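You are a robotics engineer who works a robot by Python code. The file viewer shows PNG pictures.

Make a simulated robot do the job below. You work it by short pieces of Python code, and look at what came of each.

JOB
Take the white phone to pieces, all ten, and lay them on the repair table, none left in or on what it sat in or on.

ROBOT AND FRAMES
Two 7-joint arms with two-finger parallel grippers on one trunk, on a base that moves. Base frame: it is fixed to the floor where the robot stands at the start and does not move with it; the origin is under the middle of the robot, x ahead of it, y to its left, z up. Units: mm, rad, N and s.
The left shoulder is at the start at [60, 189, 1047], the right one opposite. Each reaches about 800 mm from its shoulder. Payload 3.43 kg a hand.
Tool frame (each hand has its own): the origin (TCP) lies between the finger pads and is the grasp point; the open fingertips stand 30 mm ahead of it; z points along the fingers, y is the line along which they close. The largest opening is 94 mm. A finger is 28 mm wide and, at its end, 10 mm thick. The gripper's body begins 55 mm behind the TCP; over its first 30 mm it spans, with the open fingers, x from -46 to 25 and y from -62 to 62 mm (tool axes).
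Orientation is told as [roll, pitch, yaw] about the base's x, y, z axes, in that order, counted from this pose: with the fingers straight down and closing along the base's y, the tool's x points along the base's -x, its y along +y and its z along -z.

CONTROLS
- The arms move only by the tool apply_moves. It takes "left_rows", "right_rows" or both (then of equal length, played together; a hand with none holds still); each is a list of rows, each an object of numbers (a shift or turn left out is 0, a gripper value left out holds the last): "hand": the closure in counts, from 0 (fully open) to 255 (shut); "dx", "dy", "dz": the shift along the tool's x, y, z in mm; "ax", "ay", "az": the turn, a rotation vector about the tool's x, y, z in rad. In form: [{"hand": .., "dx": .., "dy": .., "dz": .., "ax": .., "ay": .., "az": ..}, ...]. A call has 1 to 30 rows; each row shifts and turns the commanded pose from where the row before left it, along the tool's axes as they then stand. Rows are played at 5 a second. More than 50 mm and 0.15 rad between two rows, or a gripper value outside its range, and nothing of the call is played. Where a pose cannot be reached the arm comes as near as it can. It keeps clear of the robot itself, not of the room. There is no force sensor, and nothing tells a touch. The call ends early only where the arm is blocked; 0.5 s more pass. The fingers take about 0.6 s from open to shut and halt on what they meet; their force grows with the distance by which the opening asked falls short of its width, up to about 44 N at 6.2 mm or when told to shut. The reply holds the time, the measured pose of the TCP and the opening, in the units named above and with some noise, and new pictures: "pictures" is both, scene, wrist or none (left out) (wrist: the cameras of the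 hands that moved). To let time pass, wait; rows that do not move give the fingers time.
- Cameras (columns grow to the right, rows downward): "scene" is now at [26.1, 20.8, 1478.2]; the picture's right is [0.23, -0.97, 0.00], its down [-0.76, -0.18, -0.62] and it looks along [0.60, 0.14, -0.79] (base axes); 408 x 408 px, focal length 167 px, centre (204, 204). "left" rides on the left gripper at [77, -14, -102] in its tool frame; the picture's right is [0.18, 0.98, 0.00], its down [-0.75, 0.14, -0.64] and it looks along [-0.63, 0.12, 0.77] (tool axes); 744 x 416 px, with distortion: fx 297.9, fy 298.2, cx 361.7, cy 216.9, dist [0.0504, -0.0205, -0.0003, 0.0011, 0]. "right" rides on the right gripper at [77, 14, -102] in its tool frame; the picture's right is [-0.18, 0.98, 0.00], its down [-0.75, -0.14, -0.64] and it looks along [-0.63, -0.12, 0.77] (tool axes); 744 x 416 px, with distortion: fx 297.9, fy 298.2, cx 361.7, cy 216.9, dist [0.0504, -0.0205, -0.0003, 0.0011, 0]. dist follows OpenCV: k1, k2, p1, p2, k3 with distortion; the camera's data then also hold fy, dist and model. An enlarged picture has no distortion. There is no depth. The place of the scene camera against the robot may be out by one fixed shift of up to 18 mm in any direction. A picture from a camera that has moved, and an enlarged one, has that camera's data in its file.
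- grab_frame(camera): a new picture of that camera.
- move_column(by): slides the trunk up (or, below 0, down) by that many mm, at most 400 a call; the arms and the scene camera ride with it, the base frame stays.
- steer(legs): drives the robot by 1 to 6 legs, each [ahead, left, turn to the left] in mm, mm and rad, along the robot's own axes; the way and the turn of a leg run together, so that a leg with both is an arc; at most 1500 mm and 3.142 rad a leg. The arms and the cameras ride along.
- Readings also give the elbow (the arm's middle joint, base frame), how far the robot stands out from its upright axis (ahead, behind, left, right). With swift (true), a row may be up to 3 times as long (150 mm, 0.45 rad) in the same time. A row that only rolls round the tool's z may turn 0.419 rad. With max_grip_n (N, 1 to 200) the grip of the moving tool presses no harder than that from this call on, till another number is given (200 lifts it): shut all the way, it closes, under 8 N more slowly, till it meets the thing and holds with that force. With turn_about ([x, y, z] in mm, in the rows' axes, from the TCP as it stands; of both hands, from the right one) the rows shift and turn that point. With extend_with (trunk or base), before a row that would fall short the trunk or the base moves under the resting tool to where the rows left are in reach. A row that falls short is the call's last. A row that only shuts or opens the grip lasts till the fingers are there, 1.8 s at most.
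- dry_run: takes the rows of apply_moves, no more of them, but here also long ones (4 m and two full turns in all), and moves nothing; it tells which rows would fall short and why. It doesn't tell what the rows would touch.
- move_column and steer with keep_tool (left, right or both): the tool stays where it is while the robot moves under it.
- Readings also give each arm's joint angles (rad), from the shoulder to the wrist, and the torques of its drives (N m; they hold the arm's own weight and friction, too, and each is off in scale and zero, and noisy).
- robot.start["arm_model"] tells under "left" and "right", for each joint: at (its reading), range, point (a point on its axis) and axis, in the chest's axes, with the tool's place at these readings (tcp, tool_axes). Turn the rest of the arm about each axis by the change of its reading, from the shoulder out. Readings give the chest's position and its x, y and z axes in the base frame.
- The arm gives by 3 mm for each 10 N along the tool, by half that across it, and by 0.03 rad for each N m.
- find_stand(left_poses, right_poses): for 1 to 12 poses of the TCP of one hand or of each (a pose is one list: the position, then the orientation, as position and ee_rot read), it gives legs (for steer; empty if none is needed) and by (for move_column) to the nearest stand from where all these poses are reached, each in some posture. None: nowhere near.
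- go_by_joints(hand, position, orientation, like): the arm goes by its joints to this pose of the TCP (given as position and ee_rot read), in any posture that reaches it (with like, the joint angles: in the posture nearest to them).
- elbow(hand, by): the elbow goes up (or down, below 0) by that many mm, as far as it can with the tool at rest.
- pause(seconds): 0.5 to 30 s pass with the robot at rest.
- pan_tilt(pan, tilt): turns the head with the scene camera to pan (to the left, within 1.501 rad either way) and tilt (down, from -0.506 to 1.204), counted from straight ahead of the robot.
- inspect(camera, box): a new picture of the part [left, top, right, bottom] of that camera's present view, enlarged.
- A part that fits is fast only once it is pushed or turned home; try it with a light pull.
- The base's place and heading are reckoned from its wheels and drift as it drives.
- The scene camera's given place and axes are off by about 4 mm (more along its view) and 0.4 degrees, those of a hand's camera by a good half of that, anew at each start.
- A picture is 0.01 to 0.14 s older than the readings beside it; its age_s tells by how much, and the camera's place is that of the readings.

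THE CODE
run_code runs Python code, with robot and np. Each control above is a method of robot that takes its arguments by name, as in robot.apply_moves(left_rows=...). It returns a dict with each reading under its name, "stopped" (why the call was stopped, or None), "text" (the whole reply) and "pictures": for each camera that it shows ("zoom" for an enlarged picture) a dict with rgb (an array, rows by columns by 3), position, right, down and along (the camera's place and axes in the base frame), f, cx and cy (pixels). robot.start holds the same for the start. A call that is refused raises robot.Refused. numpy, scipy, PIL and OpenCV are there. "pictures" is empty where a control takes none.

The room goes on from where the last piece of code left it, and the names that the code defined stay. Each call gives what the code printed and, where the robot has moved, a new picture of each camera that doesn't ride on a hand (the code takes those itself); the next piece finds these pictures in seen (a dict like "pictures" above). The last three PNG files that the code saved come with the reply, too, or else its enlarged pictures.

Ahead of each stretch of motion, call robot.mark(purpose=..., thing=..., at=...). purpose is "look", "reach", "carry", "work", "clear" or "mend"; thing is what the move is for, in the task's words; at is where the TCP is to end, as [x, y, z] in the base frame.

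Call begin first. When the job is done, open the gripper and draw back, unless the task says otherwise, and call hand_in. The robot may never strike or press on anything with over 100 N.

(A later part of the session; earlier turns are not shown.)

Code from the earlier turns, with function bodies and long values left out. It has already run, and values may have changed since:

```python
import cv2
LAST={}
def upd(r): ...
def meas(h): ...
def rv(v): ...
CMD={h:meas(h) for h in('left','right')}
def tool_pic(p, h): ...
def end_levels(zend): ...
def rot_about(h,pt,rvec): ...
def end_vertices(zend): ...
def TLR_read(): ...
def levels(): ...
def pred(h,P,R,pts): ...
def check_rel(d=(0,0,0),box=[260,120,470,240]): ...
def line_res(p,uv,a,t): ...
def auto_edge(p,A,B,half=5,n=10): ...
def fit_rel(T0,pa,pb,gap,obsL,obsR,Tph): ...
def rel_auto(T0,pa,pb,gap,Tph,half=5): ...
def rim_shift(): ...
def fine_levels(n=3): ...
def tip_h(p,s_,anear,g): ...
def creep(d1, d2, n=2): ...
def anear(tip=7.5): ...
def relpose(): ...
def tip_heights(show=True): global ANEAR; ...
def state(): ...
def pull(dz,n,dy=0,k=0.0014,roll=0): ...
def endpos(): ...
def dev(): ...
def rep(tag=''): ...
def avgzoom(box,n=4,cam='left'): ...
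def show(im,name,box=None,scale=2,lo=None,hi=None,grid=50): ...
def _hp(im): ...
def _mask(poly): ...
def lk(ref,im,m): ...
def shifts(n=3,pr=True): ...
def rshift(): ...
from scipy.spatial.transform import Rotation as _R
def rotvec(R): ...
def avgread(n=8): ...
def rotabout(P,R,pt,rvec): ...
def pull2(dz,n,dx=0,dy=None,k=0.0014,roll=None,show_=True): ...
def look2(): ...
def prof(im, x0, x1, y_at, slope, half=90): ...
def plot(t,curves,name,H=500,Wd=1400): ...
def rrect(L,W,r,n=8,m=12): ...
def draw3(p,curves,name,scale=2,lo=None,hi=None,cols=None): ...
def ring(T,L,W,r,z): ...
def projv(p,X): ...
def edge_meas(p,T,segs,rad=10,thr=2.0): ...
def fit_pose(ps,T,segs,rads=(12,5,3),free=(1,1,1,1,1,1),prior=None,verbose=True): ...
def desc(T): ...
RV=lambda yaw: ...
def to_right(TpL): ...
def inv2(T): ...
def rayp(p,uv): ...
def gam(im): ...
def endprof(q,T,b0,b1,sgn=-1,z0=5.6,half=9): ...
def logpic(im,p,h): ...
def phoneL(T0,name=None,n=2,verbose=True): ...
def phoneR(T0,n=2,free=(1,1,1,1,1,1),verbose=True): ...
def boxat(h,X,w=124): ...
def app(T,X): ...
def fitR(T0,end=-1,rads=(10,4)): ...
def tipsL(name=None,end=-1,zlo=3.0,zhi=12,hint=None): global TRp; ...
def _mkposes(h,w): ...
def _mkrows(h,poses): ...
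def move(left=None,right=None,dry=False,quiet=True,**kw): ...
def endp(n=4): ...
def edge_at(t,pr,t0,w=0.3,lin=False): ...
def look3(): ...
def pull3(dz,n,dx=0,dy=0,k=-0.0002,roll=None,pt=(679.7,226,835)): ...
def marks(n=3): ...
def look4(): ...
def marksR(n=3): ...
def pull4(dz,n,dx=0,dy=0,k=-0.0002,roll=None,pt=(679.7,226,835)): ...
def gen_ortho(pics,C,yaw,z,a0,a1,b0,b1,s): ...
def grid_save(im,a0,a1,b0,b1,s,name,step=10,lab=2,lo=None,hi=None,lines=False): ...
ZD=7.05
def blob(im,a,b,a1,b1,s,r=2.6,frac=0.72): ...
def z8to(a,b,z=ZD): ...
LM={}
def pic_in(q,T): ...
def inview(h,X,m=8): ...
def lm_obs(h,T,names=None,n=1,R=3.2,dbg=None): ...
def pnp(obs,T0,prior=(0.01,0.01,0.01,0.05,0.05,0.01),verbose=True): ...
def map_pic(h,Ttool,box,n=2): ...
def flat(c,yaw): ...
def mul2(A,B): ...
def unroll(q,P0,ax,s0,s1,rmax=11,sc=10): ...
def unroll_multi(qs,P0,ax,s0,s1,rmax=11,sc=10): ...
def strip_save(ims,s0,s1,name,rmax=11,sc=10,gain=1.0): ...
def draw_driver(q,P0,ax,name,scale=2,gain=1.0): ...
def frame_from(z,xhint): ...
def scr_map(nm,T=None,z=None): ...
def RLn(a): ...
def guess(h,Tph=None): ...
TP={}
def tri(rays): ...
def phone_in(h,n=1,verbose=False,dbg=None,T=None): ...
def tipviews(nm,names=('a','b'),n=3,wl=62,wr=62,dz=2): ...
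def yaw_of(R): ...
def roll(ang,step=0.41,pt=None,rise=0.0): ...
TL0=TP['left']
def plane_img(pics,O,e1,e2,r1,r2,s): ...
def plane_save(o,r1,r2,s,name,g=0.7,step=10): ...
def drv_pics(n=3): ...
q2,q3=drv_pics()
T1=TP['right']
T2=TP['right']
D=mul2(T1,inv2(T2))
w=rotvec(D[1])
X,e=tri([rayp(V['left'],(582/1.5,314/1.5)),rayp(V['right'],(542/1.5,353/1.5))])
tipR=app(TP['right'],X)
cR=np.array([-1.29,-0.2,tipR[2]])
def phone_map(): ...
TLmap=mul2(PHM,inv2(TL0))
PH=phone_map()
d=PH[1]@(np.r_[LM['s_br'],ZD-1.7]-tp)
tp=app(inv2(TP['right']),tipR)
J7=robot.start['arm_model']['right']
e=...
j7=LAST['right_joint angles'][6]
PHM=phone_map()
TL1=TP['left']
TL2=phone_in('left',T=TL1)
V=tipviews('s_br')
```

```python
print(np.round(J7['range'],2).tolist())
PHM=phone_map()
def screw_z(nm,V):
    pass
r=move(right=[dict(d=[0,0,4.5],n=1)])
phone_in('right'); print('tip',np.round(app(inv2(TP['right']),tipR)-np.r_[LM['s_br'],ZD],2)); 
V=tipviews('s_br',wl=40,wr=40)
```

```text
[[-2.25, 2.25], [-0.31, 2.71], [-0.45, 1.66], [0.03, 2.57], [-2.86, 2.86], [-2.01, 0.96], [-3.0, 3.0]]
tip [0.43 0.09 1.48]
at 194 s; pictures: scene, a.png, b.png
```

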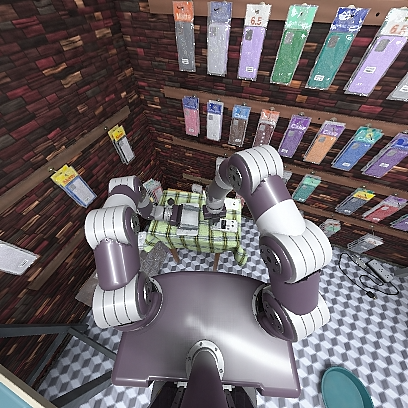

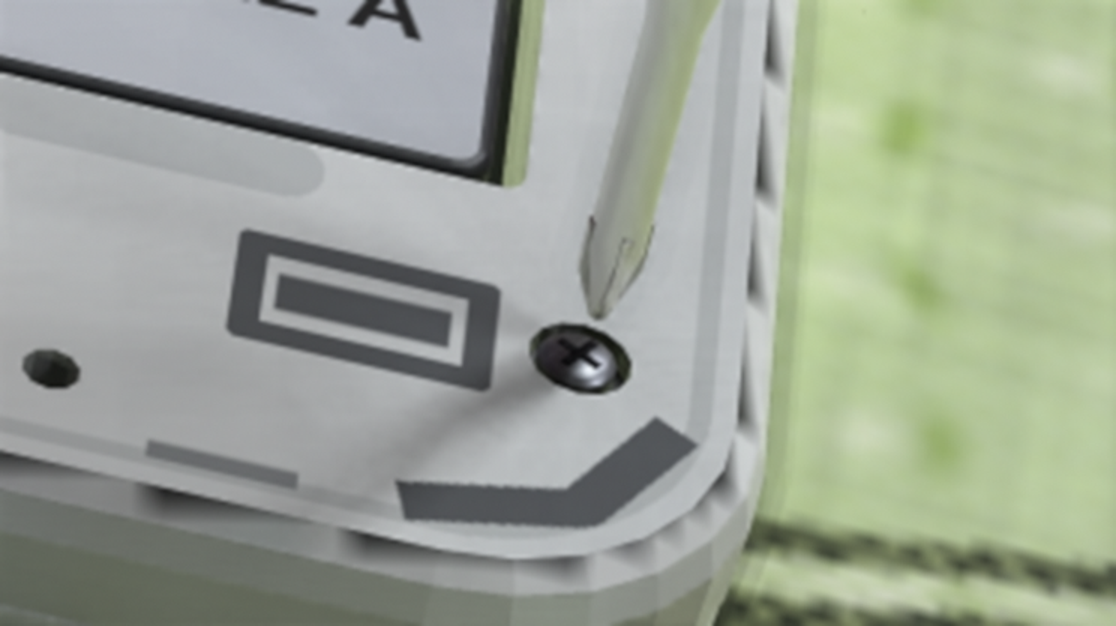

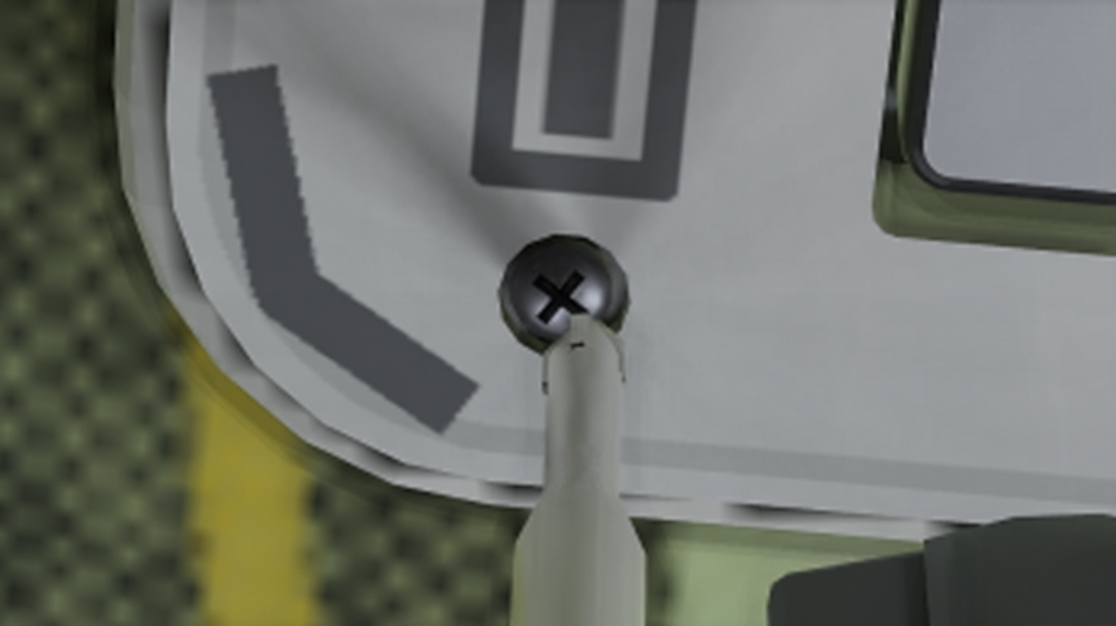

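```python
Z0=np.zeros(3)
def rows_right(rows,**kw):
    r=robot.apply_moves(right_rows=rows,**kw); upd(r)
    short=[k for k in r if 'out of reach' in k and r[k]]
    if r['stopped'] or short: print('STOPPED',r['stopped'],short,r['text'][:400]); CMD['right']=meas('right'); return r
    P,R=CMD['right']
    for w in rows:
        P=P+R@np.array([w.get(k,0) for k in ('dx','dy','dz')]); R=R@_R.from_rotvec([w.get(k,0) for k in ('ax','ay','az')]).as_matrix()
    CMD['right']=(P,R); return r
def shift_row(d,R=None):
    t=(CMD['right'][1] if R is None else R).T@np.array(d,float); return dict(dx=float(t[0]),dy=float(t[1]),dz=float(t[2]))
def roll_rows(j7to):
    a=j7to-LAST['right_joint angles'][6]; n=int(np.ceil(abs(a)/0.417)); return [dict(az=float(a/n)) for i in range(n)],-a
def upd_phone():
    global PHM
    phone_in('left',T=TP['left']); PHM=phone_map(); return PHM
def tip_rel(nm):
    phone_in('right'); return app(inv2(TP['right']),tipR)-np.r_[LM[nm],ZD]
TURN={'s_br':5.73}; TOP={'s_br':0.15}
def rewind(lift):
    rr,a=roll_rows(2.9); return rows_right(([dict(dz=-float(lift))] if lift else [])+rr)
def seat_and_turn(nm,press=1.7,ang=None):
    upd_phone(); t=tip_rel(nm); d=PHM[1]@(np.array([0.25,0,TOP[nm]-press])-t)
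    rr,a=roll_rows(-2.9 if ang is None else LAST['right_joint angles'][6]-ang)
    r=rows_right([shift_row([d[0],d[1],d[2]*0.35]),shift_row([0,0,d[2]*0.65]),dict()]+rr)
    TURN[nm]=TURN.get(nm,0)+a; T0=TP['left']; upd_phone(); t2=tip_rel(nm); D=mul2(inv2(T0),TP['left'])
    print(nm,'before',np.round(t,2),'after',np.round(t2,2),'turns %.2f'%(TURN[nm]/2/np.pi),'phone moved',np.round(D[0],2),round(float(rotvec(D[1])[2]),3))
    return t2
rewind(1.5); upd_phone(); print(tip_rel('s_br')); V=tipviews('s_br',names=(None,'c'),wl=40,wr=40)
seat_and_turn('s_br'); V=tipviews('s_br',wl=40,wr=40)
```

```text
[ 0.21  -0.025  4.459]
s_br before [ 0.21 -0.02  4.46] after [-0.07 -0.03  0.46] turns 1.84 phone moved [-0.22  0.34  0.25] -0.002
at 202 s; pictures: scene, c.png, a.png, b.png
```

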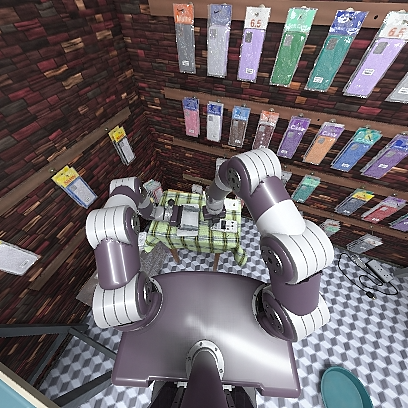

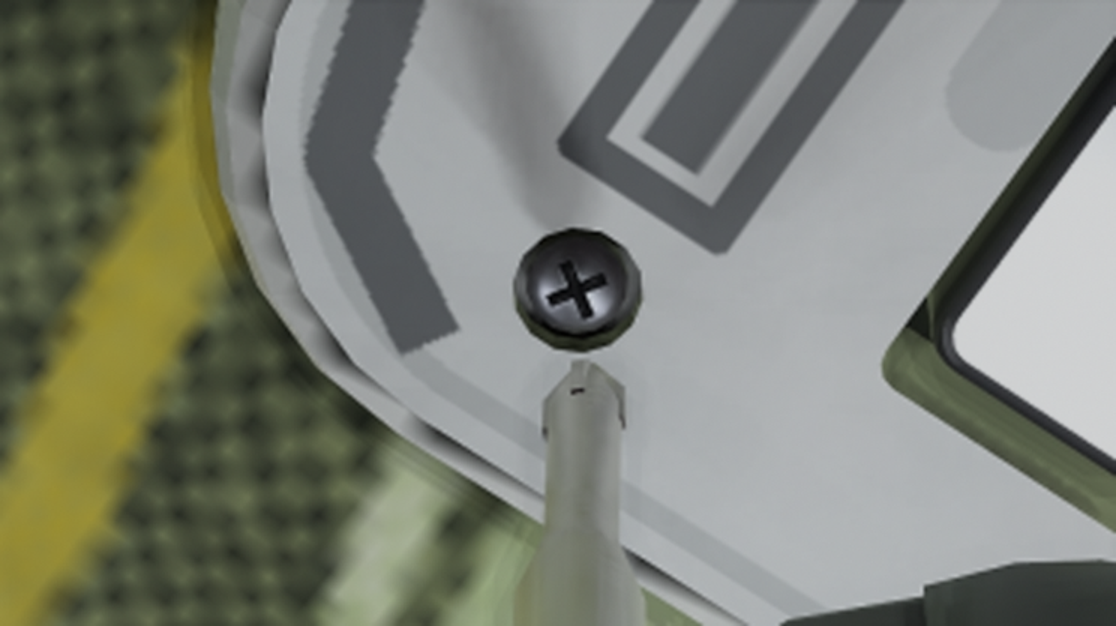

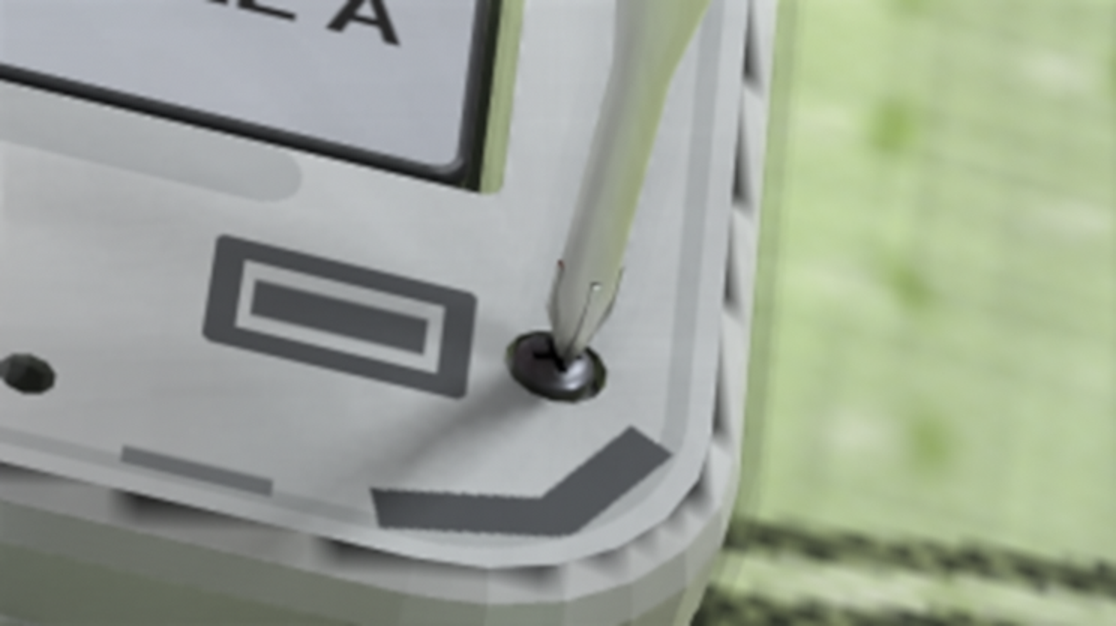

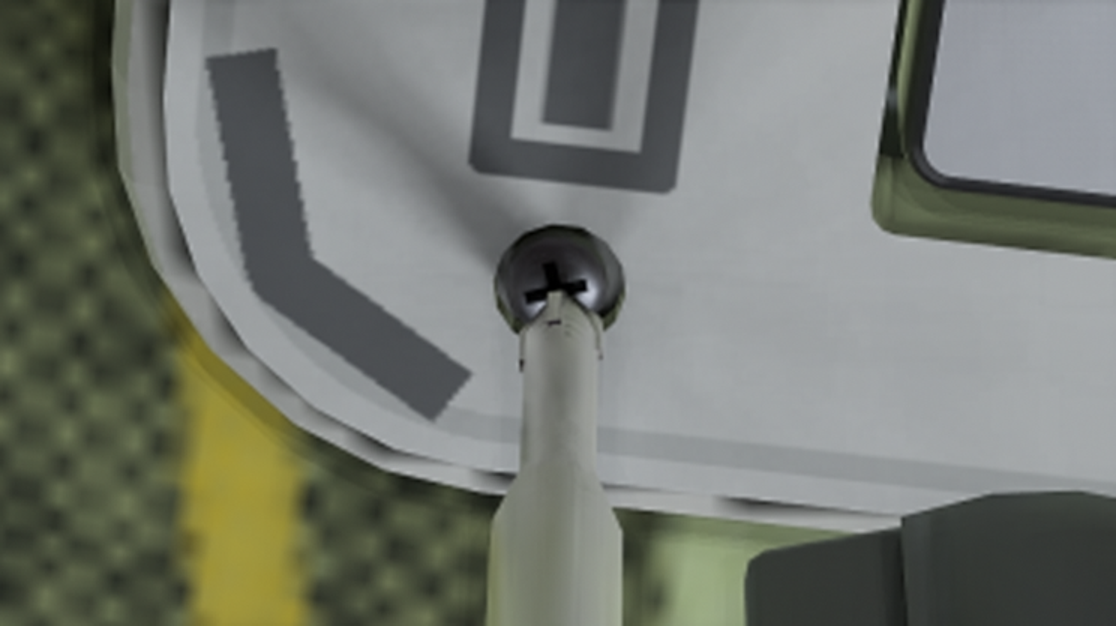

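```python
def cross(nm,h='right',zs=np.arange(-0.8,3.5,0.05),n=3):
    im,p=avgzoom(boxat(h,app(TP[h],np.r_[LM[nm],ZD+1]),w=62),n,h); q=tool_pic(p,h); q['rgb']=im; q=pic_in(q,TP[h])
    S=20; R=4; o=gen_ortho([q],LM[nm],0,ZD,-R,R,-R,R,S).mean(2); o=np.log(o+8).astype(np.float32)
    best=None; g=(np.arange(45)-22)/S; A,B=np.meshgrid(-g,-g,indexing='ij')
    for th in np.arange(0,90,3):
        c,s=np.cos(np.radians(th)),np.sin(np.radians(th)); u=c*A+s*B; v=-s*A+c*B
        m=(((abs(u)<.8)&(abs(v)<.16))|((abs(v)<.8)&(abs(u)<.16))); disk=(A**2+B**2<1.0**2)
        t=np.where(m,-1/m.sum(),np.where(disk,1/(disk&~m).sum(),0)).astype(np.float32)
        sc=cv2.filter2D(np.minimum(o,np.log(90)),-1,t); k=np.unravel_index(np.argmax(sc[30:-30,30:-30]),sc[30:-30,30:-30].shape); k=(k[0]+30,k[1]+30)
        if best is None or sc[k]>best[0]: best=(float(sc[k]),th,np.array([R-(k[0]+.5)/S,R-(k[1]+.5)/S]))
    v=np.r_[LM[nm],ZD]-q['position']; w=v[:2]/-v[2]; z=best[2]@w/(w@w); side=np.cross(w,best[2])/np.linalg.norm(w)
    return dict(z=round(float(z),2),side=round(float(side),2),ang=int(best[1]),score=round(best[0],2))
def lift(nm,dz=6.0,name='c'):
    rows_right([dict(dz=-float(dz))]); upd_phone(); t=tip_rel(nm); V=tipviews(nm,names=(name,None),wl=40,wr=40)
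    q=V['left']; X=np.r_[LM[nm],ZD]+t+[0,0,-0.5]; uv=projv(q,X).astype(int); dark=float(q['rgb'][uv[1]-5:uv[1]+6,uv[0]-12:uv[0]+13].mean())
    print(nm,'lifted',np.round(t,2),'under tip %.0f'%dark,cross(nm)); return dark
dk=lift('s_br')
if dk>110:
    rewind(0); upd_phone(); tip_rel('s_br'); c=cross('s_br'); print(c); TOP['s_br']=0.45
    seat_and_turn('s_br'); dk=lift('s_br',name='a')
```

```text
s_br lifted [ 0.49 -0.25  3.16] under tip 183 {'z': 0.36, 'side': -0.19, 'ang': 18, 'score': 0.97}
{'z': 0.28, 'side': -0.05, 'ang': 18, 'score': 1.01}
s_br before [ 0.62 -0.73  4.15] after [0.3  0.4  0.74] turns 2.76 phone moved [-0.06  0.04  0.07] -0.012
s_br lifted [0.88 0.19 4.04] under tip 196 {'z': 0.6, 'side': -0.2, 'ang': 81, 'score': 0.87}
at 210 s; pictures: scene, c.png, a.png
```

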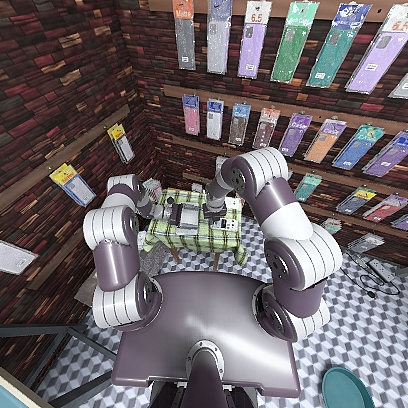

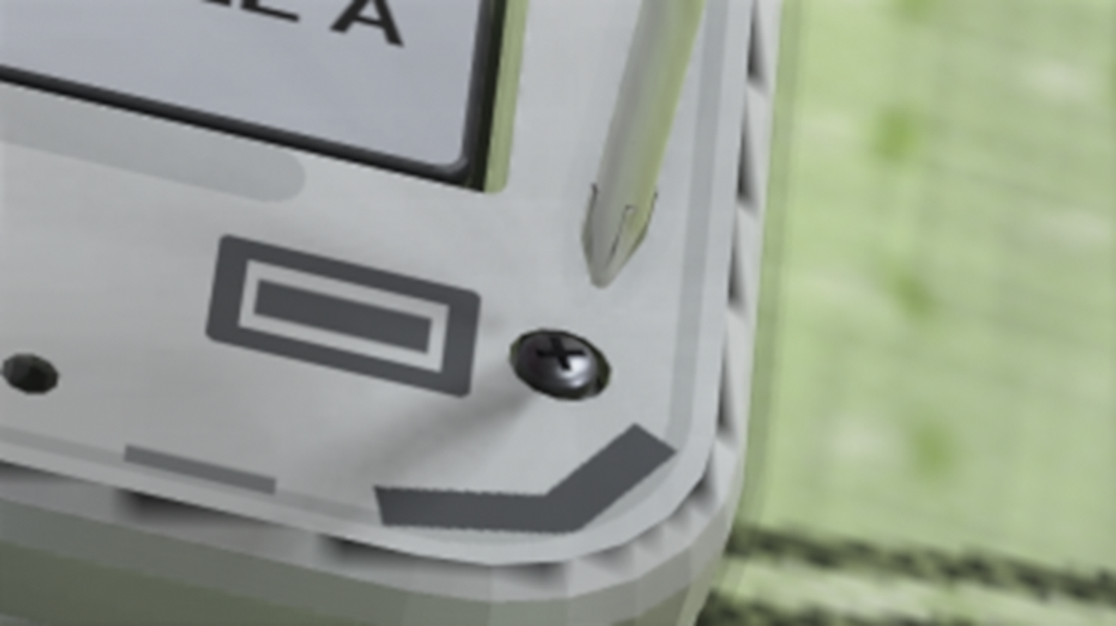

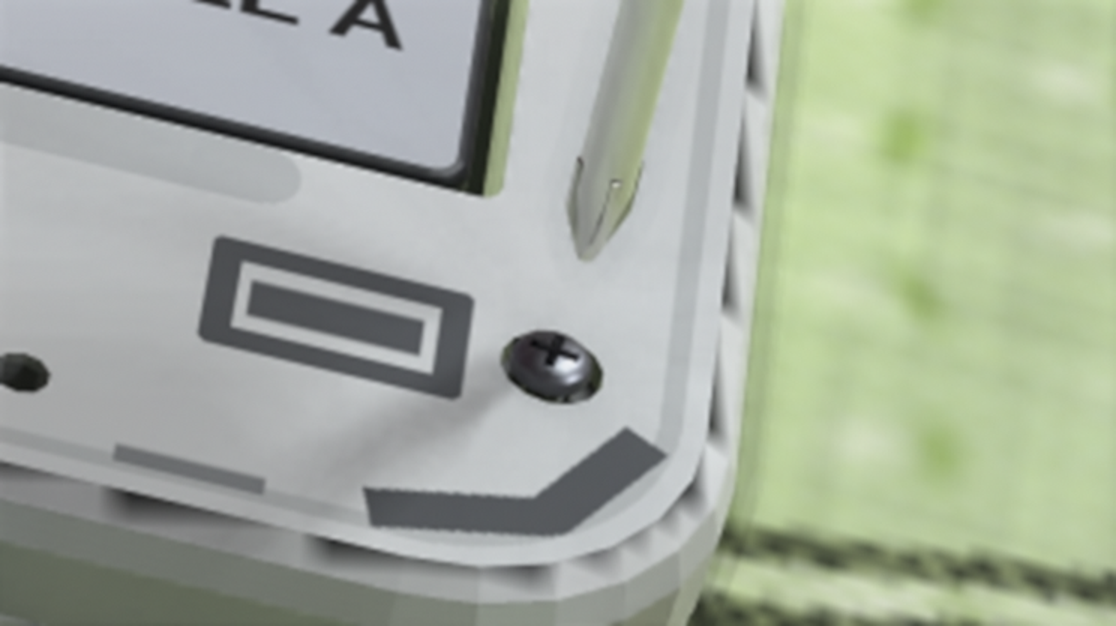

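```python
zprev=0.6
for k in range(3):
    rewind(0); TOP['s_br']=zprev+0.15
    seat_and_turn('s_br'); dk=lift('s_br',name='abc'[k]); c=cross('s_br'); print(np.round(LAST['right_joint angles'],2))
    if dk<110 or c['z']<zprev+0.12: break
    zprev=c['z']
```

```text
s_br before [ 0.78 -0.24  4.73] after [-0.17 -0.05  1.05] turns 3.68 phone moved [-0.24  0.25  0.14] -0.005
s_br lifted [0.29 0.09 4.53] under tip 197 {'z': 0.82, 'side': -0.16, 'ang': 48, 'score': 0.88}
[-0.46  0.47  0.56  1.61  0.    0.51 -2.9 ]
s_br before [-0.03 -0.57  4.58] after [-0.39  0.49  1.26] turns 4.61 phone moved [0.16 0.26 0.07] 0.001
s_br lifted [0.44 0.55 5.11] under tip 204 {'z': 1.05, 'side': -0.17, 'ang': 39, 'score': 0.93}
[-0.46  0.46  0.56  1.6   0.    0.51 -2.9 ]
s_br before [0.27 0.35 5.77] after [0.14 0.23 1.46] turns 5.53 phone moved [ 0.06  0.32 -0.03] -0.004
s_br lifted [ 0.61 -0.47  5.27] under tip 183 {'z': 1.7, 'side': 0.11, 'ang': 9, 'score': 0.85}
[-0.46  0.46  0.57  1.61  0.    0.51 -2.89]
at 233 s; pictures: scene, a.png, b.png, c.png
```

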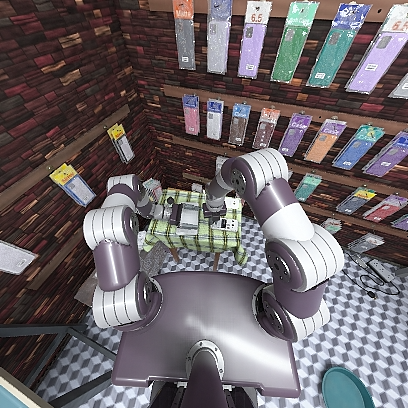

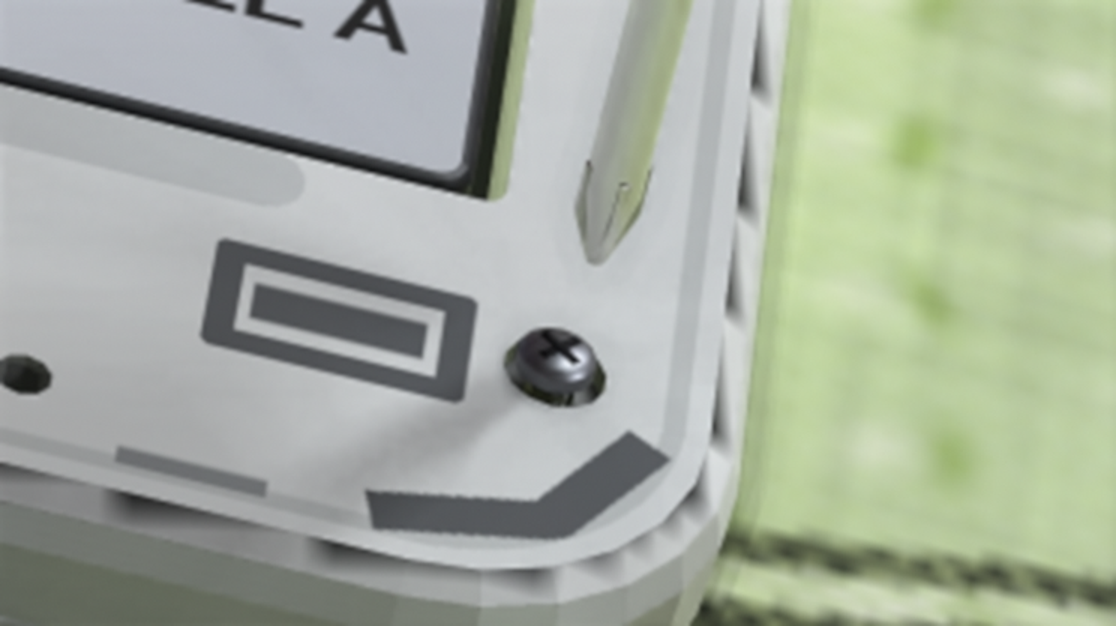

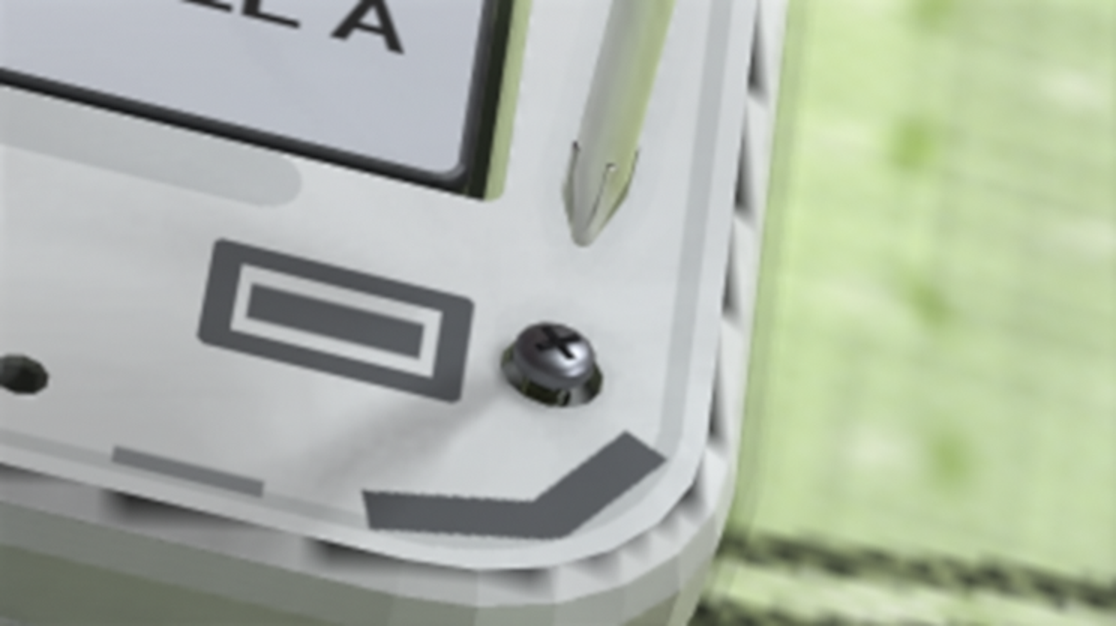

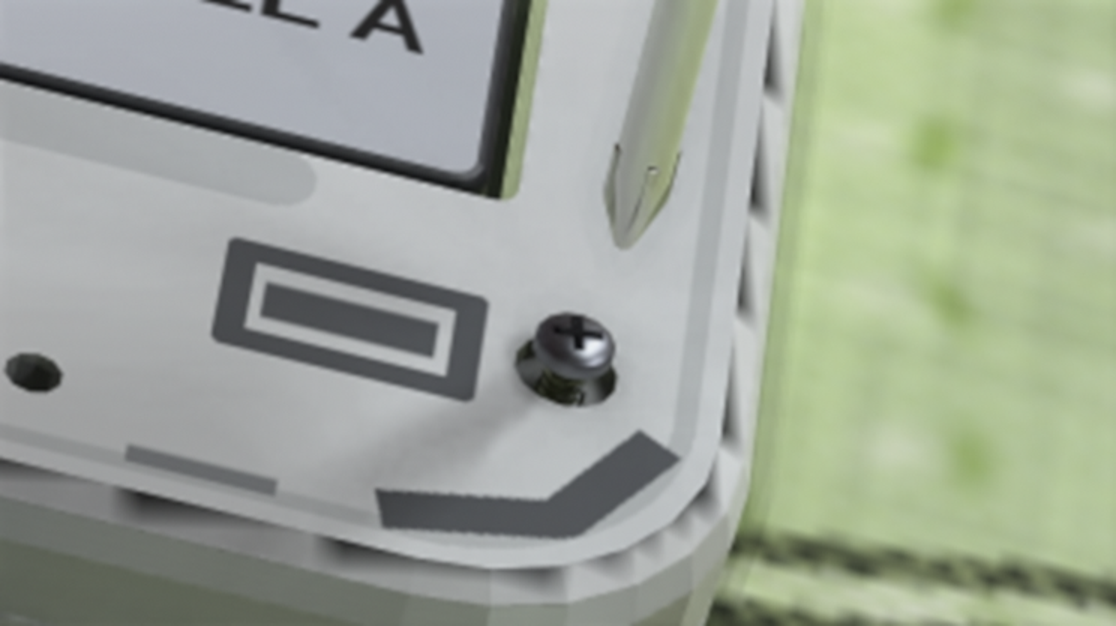

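```python
V=tipviews('s_br',wl=24,wr=24,n=6,dz=1)
print(cross('s_br'),cross('s_br','left'))
print(np.round(V['left']['position'],1),np.round(V['right']['position'],1))
```

```text
{'z': 1.7, 'side': 0.11, 'ang': 9, 'score': 0.86} {'z': 1.71, 'side': 0.05, 'ang': 9, 'score': 0.51}
[-243.4   -7.5  158.7] [-61.8  52.2 191.7]
at 233 s; pictures: a.png, b.png
```

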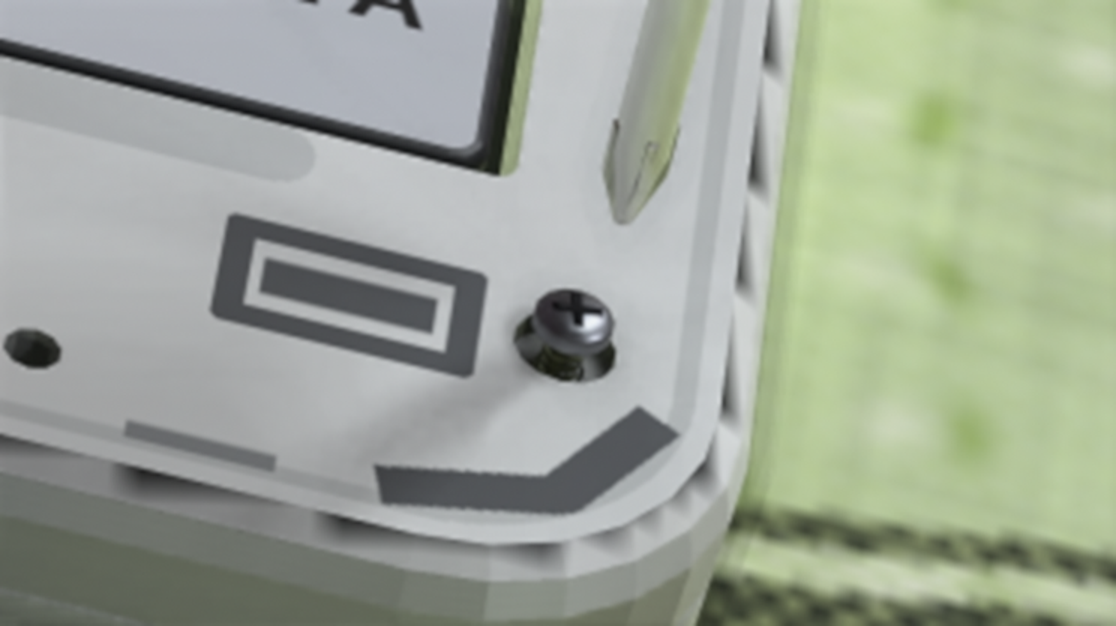

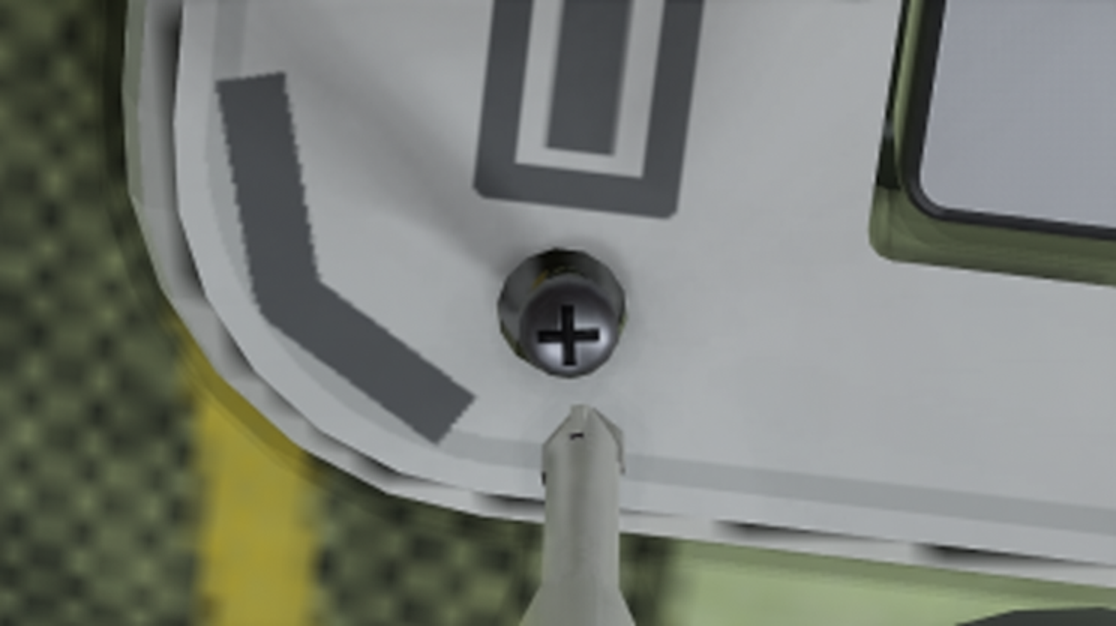

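```python
print({k:cross(k) for k in ('s_bl','s_mr','s_ml')})
rewind(0); upd_phone(); tip_rel('s_br'); print(cross('s_br'),cross('s_br','left')); TOP['s_br']=1.8
seat_and_turn('s_br',press=1.2); V=tipviews('s_br',names=('a',None),wl=40,wr=40); dk=lift('s_br',name='b'); print(cross('s_br','left'))
V=tipviews('s_br',names=(None,'c'),wl=40,wr=40)
```

```text
{'s_bl': {'z': 0.05, 'side': -0.13, 'ang': 3, 'score': 0.94}, 's_mr': {'z': -0.12, 'side': -0.04, 'ang': 3, 'score': 0.9}, 's_ml': {'z': -0.12, 'side': -0.09, 'ang': 3, 'score': 0.81}}
{'z': 1.72, 'side': 0.15, 'ang': 9, 'score': 1.01} {'z': 1.71, 'side': 0.05, 'ang': 9, 'score': 0.52}
s_br before [ 0.47 -0.47  5.06] after [-0.07  0.11  1.45] turns 6.45 phone moved [-0.08 -0.08  0.05] 0.0
s_br lifted [ 0.79 -0.27  6.39] under tip 189 {'z': 1.95, 'side': 0.14, 'ang': 72, 'score': 0.85}
{'z': 1.76, 'side': -0.1, 'ang': 72, 'score': 0.53}
at 240 s; pictures: scene, a.png, b.png, c.png
```

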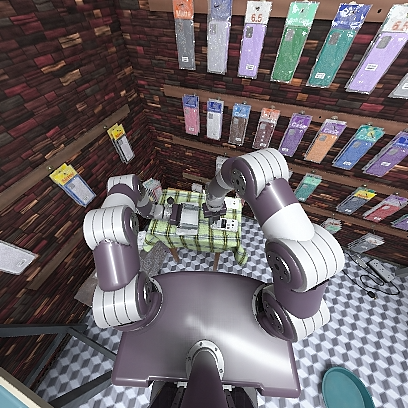

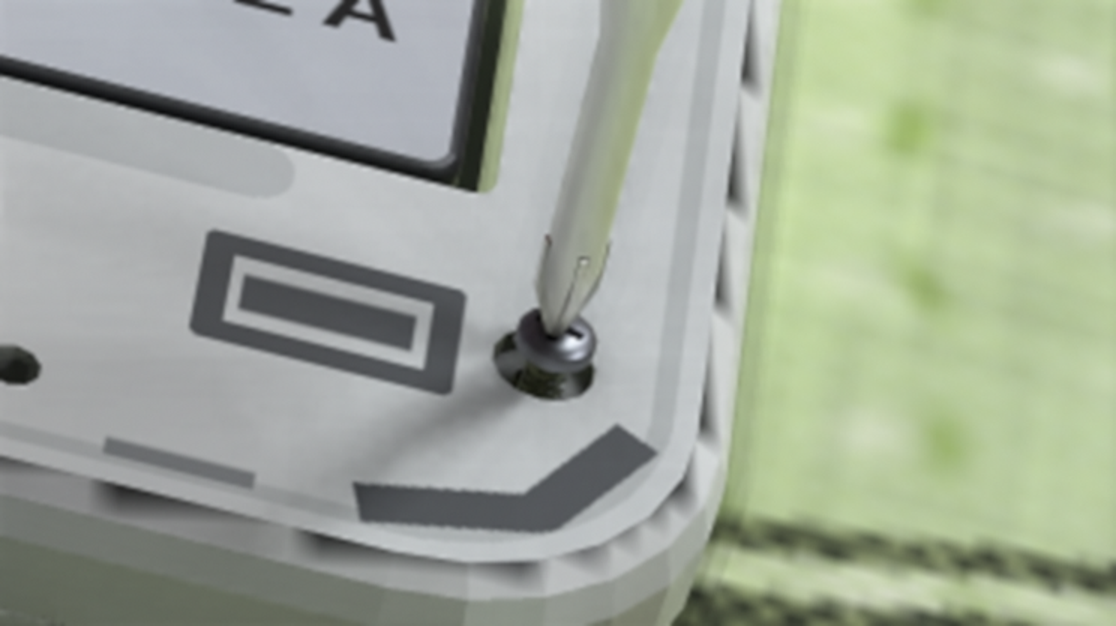

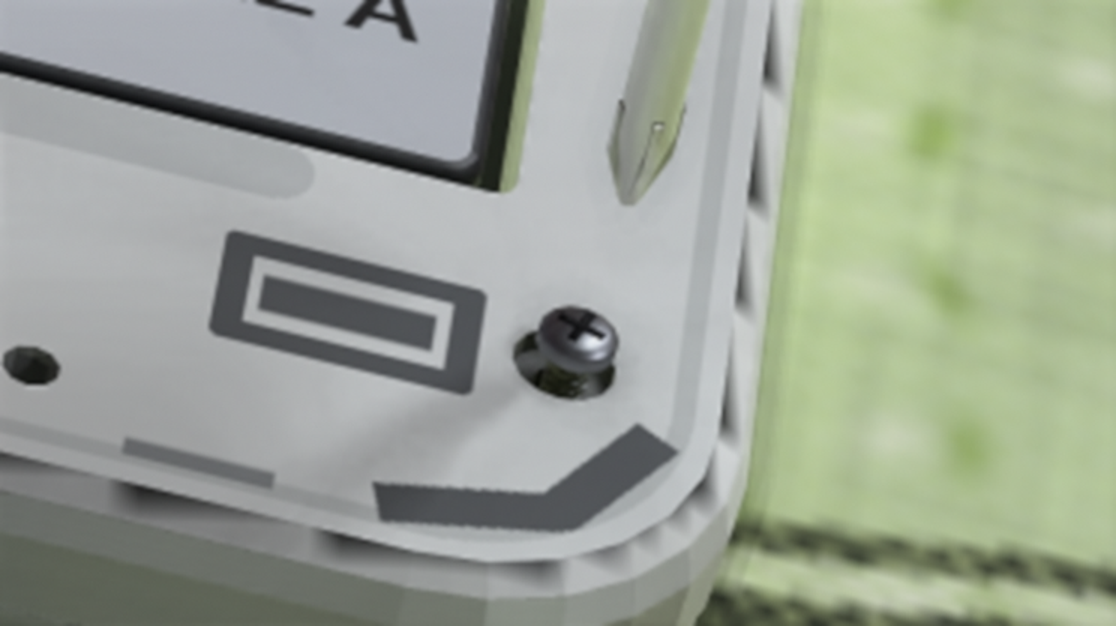

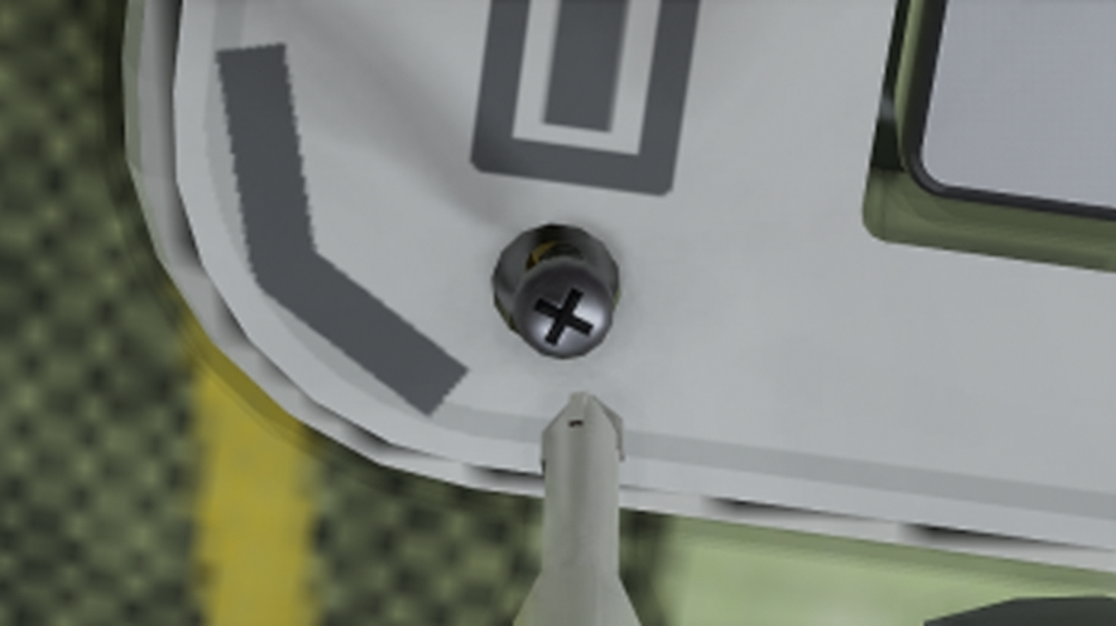

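```python
def good_lm(): return [k for k in LM if TURN.get(k,0)<7]
OFFR=[np.array([1.5,0.5,-0.5])]
def guess(h,Tph=None):
    P,R=CMD[h]
    if h=='right': return mul2(inv2((P+OFFR[0]-R@np.array([-1.5,-0.3,0]),rv([0.002,-0.002,0.004])@R)),PHM if Tph is None else Tph)
    return mul2(inv2((P+np.array([1.5,0.5,-0.5]),R)),PHM if Tph is None else Tph)
NLM={}
def phone_in(h,n=1,verbose=False,dbg=None,T=None):
    T=guess(h) if T is None else T; T0=T; pri=(0.02,0.02,0.1,0.5,0.5,0.1) if h=='right' else (0.01,0.01,0.01,0.05,0.05,0.01)
    obs=lm_obs(h,T,names=good_lm(),n=n,R=4,dbg=dbg)
    if len(obs)>=2: T=pnp(obs,T0,prior=pri,verbose=False)
    if len(obs)<len(good_lm()) and np.linalg.norm(T[0]-T0[0])>0.8:
        obs=lm_obs(h,T,names=good_lm(),n=n,R=3,dbg=dbg)
    if len(obs)>=1: T=pnp(obs,T0,prior=pri,verbose=verbose)
    NLM[h]=len(obs); TP[h]=T; return T
def right_off():
    Tt=mul2(PHM,inv2(TP['right'])); return app(Tt,[-1.5,-0.3,0])-CMD['right'][0],rotvec(Tt[1]@CMD['right'][1].T)
phone_in('right',verbose=True); print(right_off(),NLM); OFFR[0]=right_off()[0]
def travel(nm,h=6.0):
    upd_phone(); t=tip_rel(nm); d=PHM[1]@(np.array([0.3,0,h])-t)
    a=2.9-LAST['right_joint angles'][6]; n=int(np.ceil(abs(a)/0.417)); R=CMD['right'][1]; rows=[]
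    w=np.diff(0.5-0.5*np.cos(np.linspace(0,np.pi,n+1)))
    for i in range(n):
        rw=shift_row(d*w[i],R); rw['az']=float(a/n); rows.append(rw); R=R@_R.from_rotvec([0,0,a/n]).as_matrix()
    robot.mark(purpose='work',thing='screw '+nm[2:],at=[float(v) for v in CMD['right'][0]+d])
    return rows
rows=travel('s_mr'); r=robot.dry_run(right_rows=rows); print(r['text'][:300])
```

```text
pnp {'s_tl': 0.9, 's_tr': 0.3, 's_ml': 0.9, 's_mr': 0.1, 's_bl': 0.2, 'h1': 0.3, 'h2': 0.3, 'h3': 0.6, 'h4': 0.2, 'h5': 0.3, 'h6': 0.6}
(array([ 0.453, -1.083, -0.061]), array([0.004, 0.009, 0.001])) {'right': 11}
every row is in reach
at 240 s; pictures: scene, 3168_zoom.png, 3169_zoom.png, 3170_zoom.png
```

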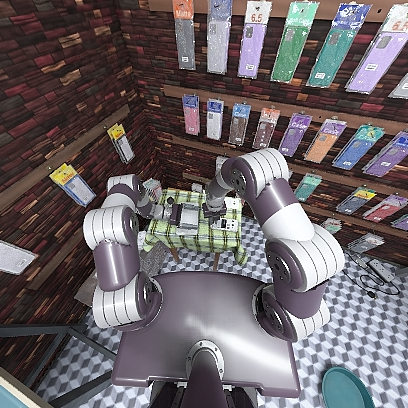

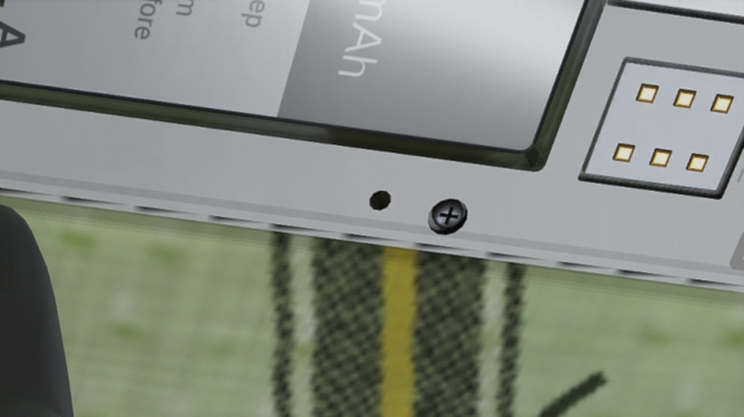

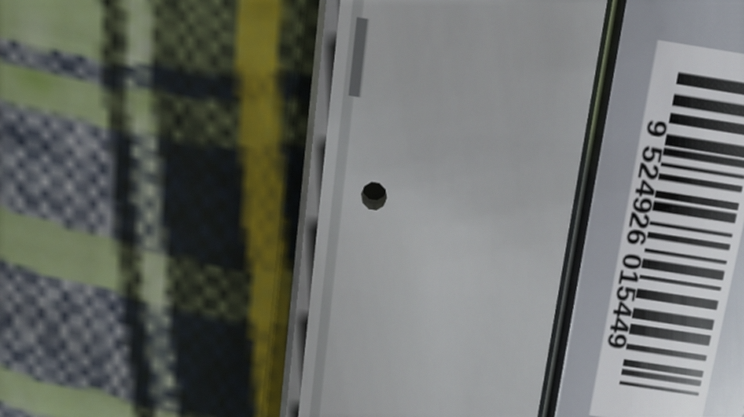

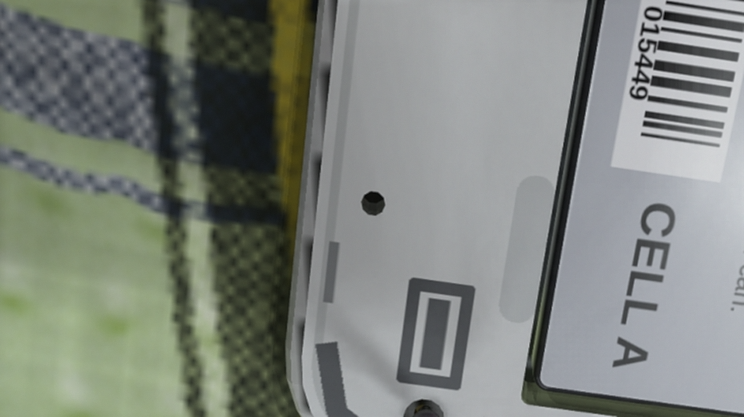

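```python
def lift(nm,dz=5.8,name='c'):
    rows_right([dict(dz=-float(dz))]); upd_phone(); t=tip_rel(nm); c=cross(nm)
    if name: tipviews(nm,names=(name,None),wl=40,wr=40,n=2)
    print('   lifted',np.round(t,2),c,NLM); return c
rows_right(rows,swift=True); upd_phone(); print(np.round(tip_rel('s_mr'),2),NLM,right_off(),cross('s_mr'))
V=tipviews('s_mr',wl=40,wr=40); tp=app(inv2(TP['right']),tipR); print({h:np.round(projv(V[h],tp)*1.5,1) for h in V})
```

```text
[-0.03  0.46  6.06] {'right': 8, 'left': 11} (array([ 0.579, -0.699,  0.058]), array([0.003, 0.006, 0.003])) {'z': -0.18, 'side': 0.2, 'ang': 3, 'score': 0.91}
{'left': array([576.1, 228.1]), 'right': array([583.7, 376.8])}
at 244 s; pictures: scene, a.png, b.png
```

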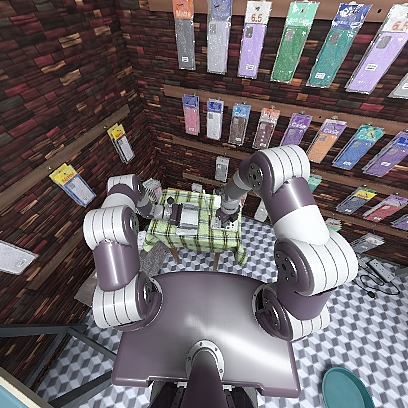

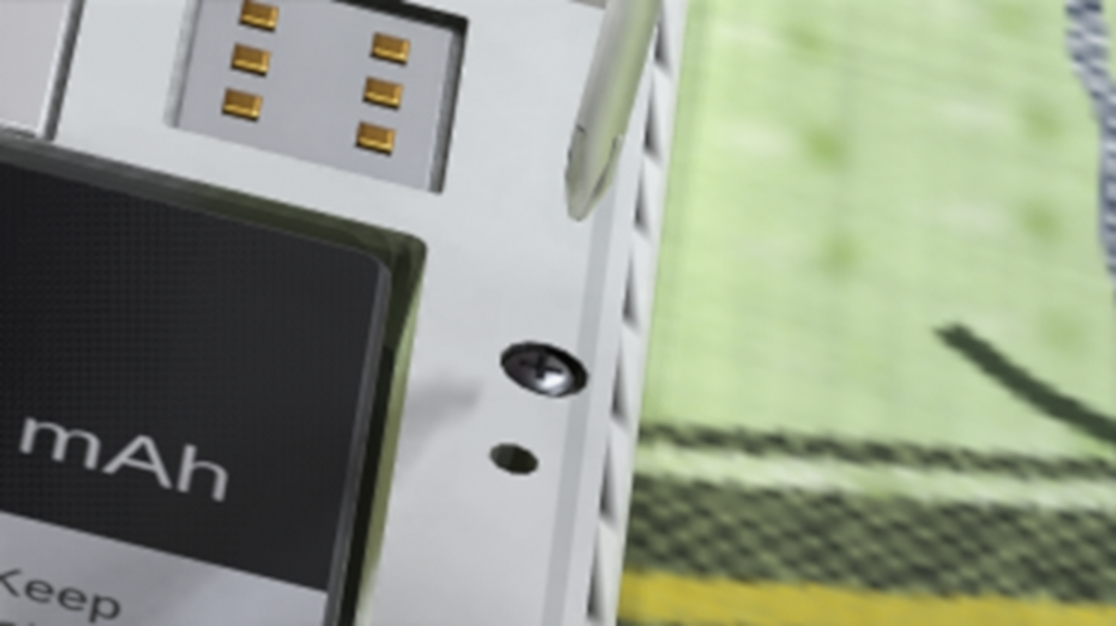

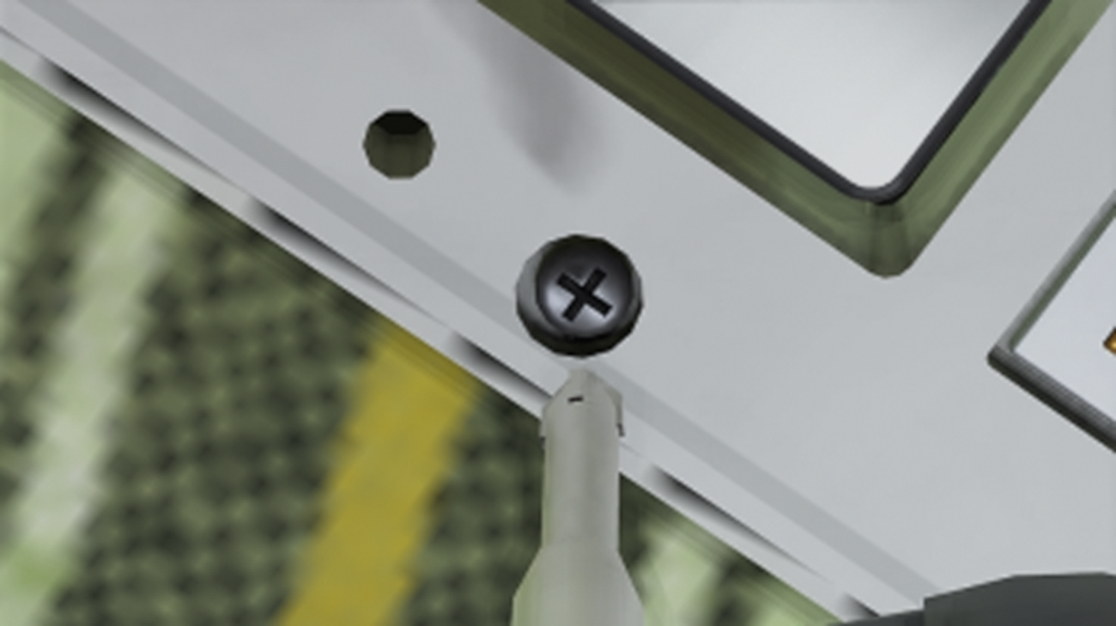

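```python
X,e=tri([rayp(V['left'],(577/1.5,217/1.5)),rayp(V['right'],(581/1.5,373/1.5))]); print(e,'tool',app(TP['right'],X))
tipR=np.array([-1.4,-0.3,78.55])
def unscrew(nm,n=6,first=True):
    z=TOP.setdefault(nm,-0.1)
    for k in range(n):
        if k or not first: rewind(0)
        t=seat_and_turn(nm,press=1.6 if k<5 else 1.3)
        c=lift(nm,name='c' if k==n-1 else None)
        exp=-0.12+0.285*TURN[nm]/2/np.pi
        TOP[nm]=min(exp,1.4)
        if np.hypot(t[0],t[1])>1.1 or abs(c['z']-exp)>0.7 or c['score']<0.5:
            print('check'); tipviews(nm,wl=40,wr=40); return False
    return True
unscrew('s_mr'); print(np.round(LAST['right_joint angles'],2),cross('s_mr','left'))
```

```text
[0.072, 0.072] tool [-1.164 -0.334 78.204]
s_mr before [-0.08  0.5   6.28] after [-0.13 -0.16 -0.41] turns 0.90 phone moved [-0.07 -0.    0.  ] -0.002
   lifted [ 0.53 -0.66  3.49] {'z': -0.17, 'side': 0.02, 'ang': 72, 'score': 0.87} {'right': 10, 'left': 10}
s_mr before [-0.07  0.01  3.99] after [ 0.39  0.61 -0.33] turns 1.83 phone moved [ 0.23 -0.16  0.01] -0.009
   lifted [1.21 0.05 3.6 ] {'z': -0.06, 'side': 0.02, 'ang': 57, 'score': 0.89} {'right': 10, 'left': 10}
s_mr before [0.79 0.22 4.47] after [-0.05 -0.06 -0.34] turns 2.75 phone moved [ 0.41 -0.05 -0.09] -0.02
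   lifted [0.03 0.48 3.69] {'z': -0.17, 'side': 0.03, 'ang': 9, 'score': 0.9} {'right': 10, 'left': 10}
check
[-0.32  0.38  0.62  1.72  0.    0.43 -2.9 ] {'z': 0.37, 'side': 0.26, 'ang': 9, 'score': 0.44}
at 264 s; pictures: scene, a.png, b.png
```

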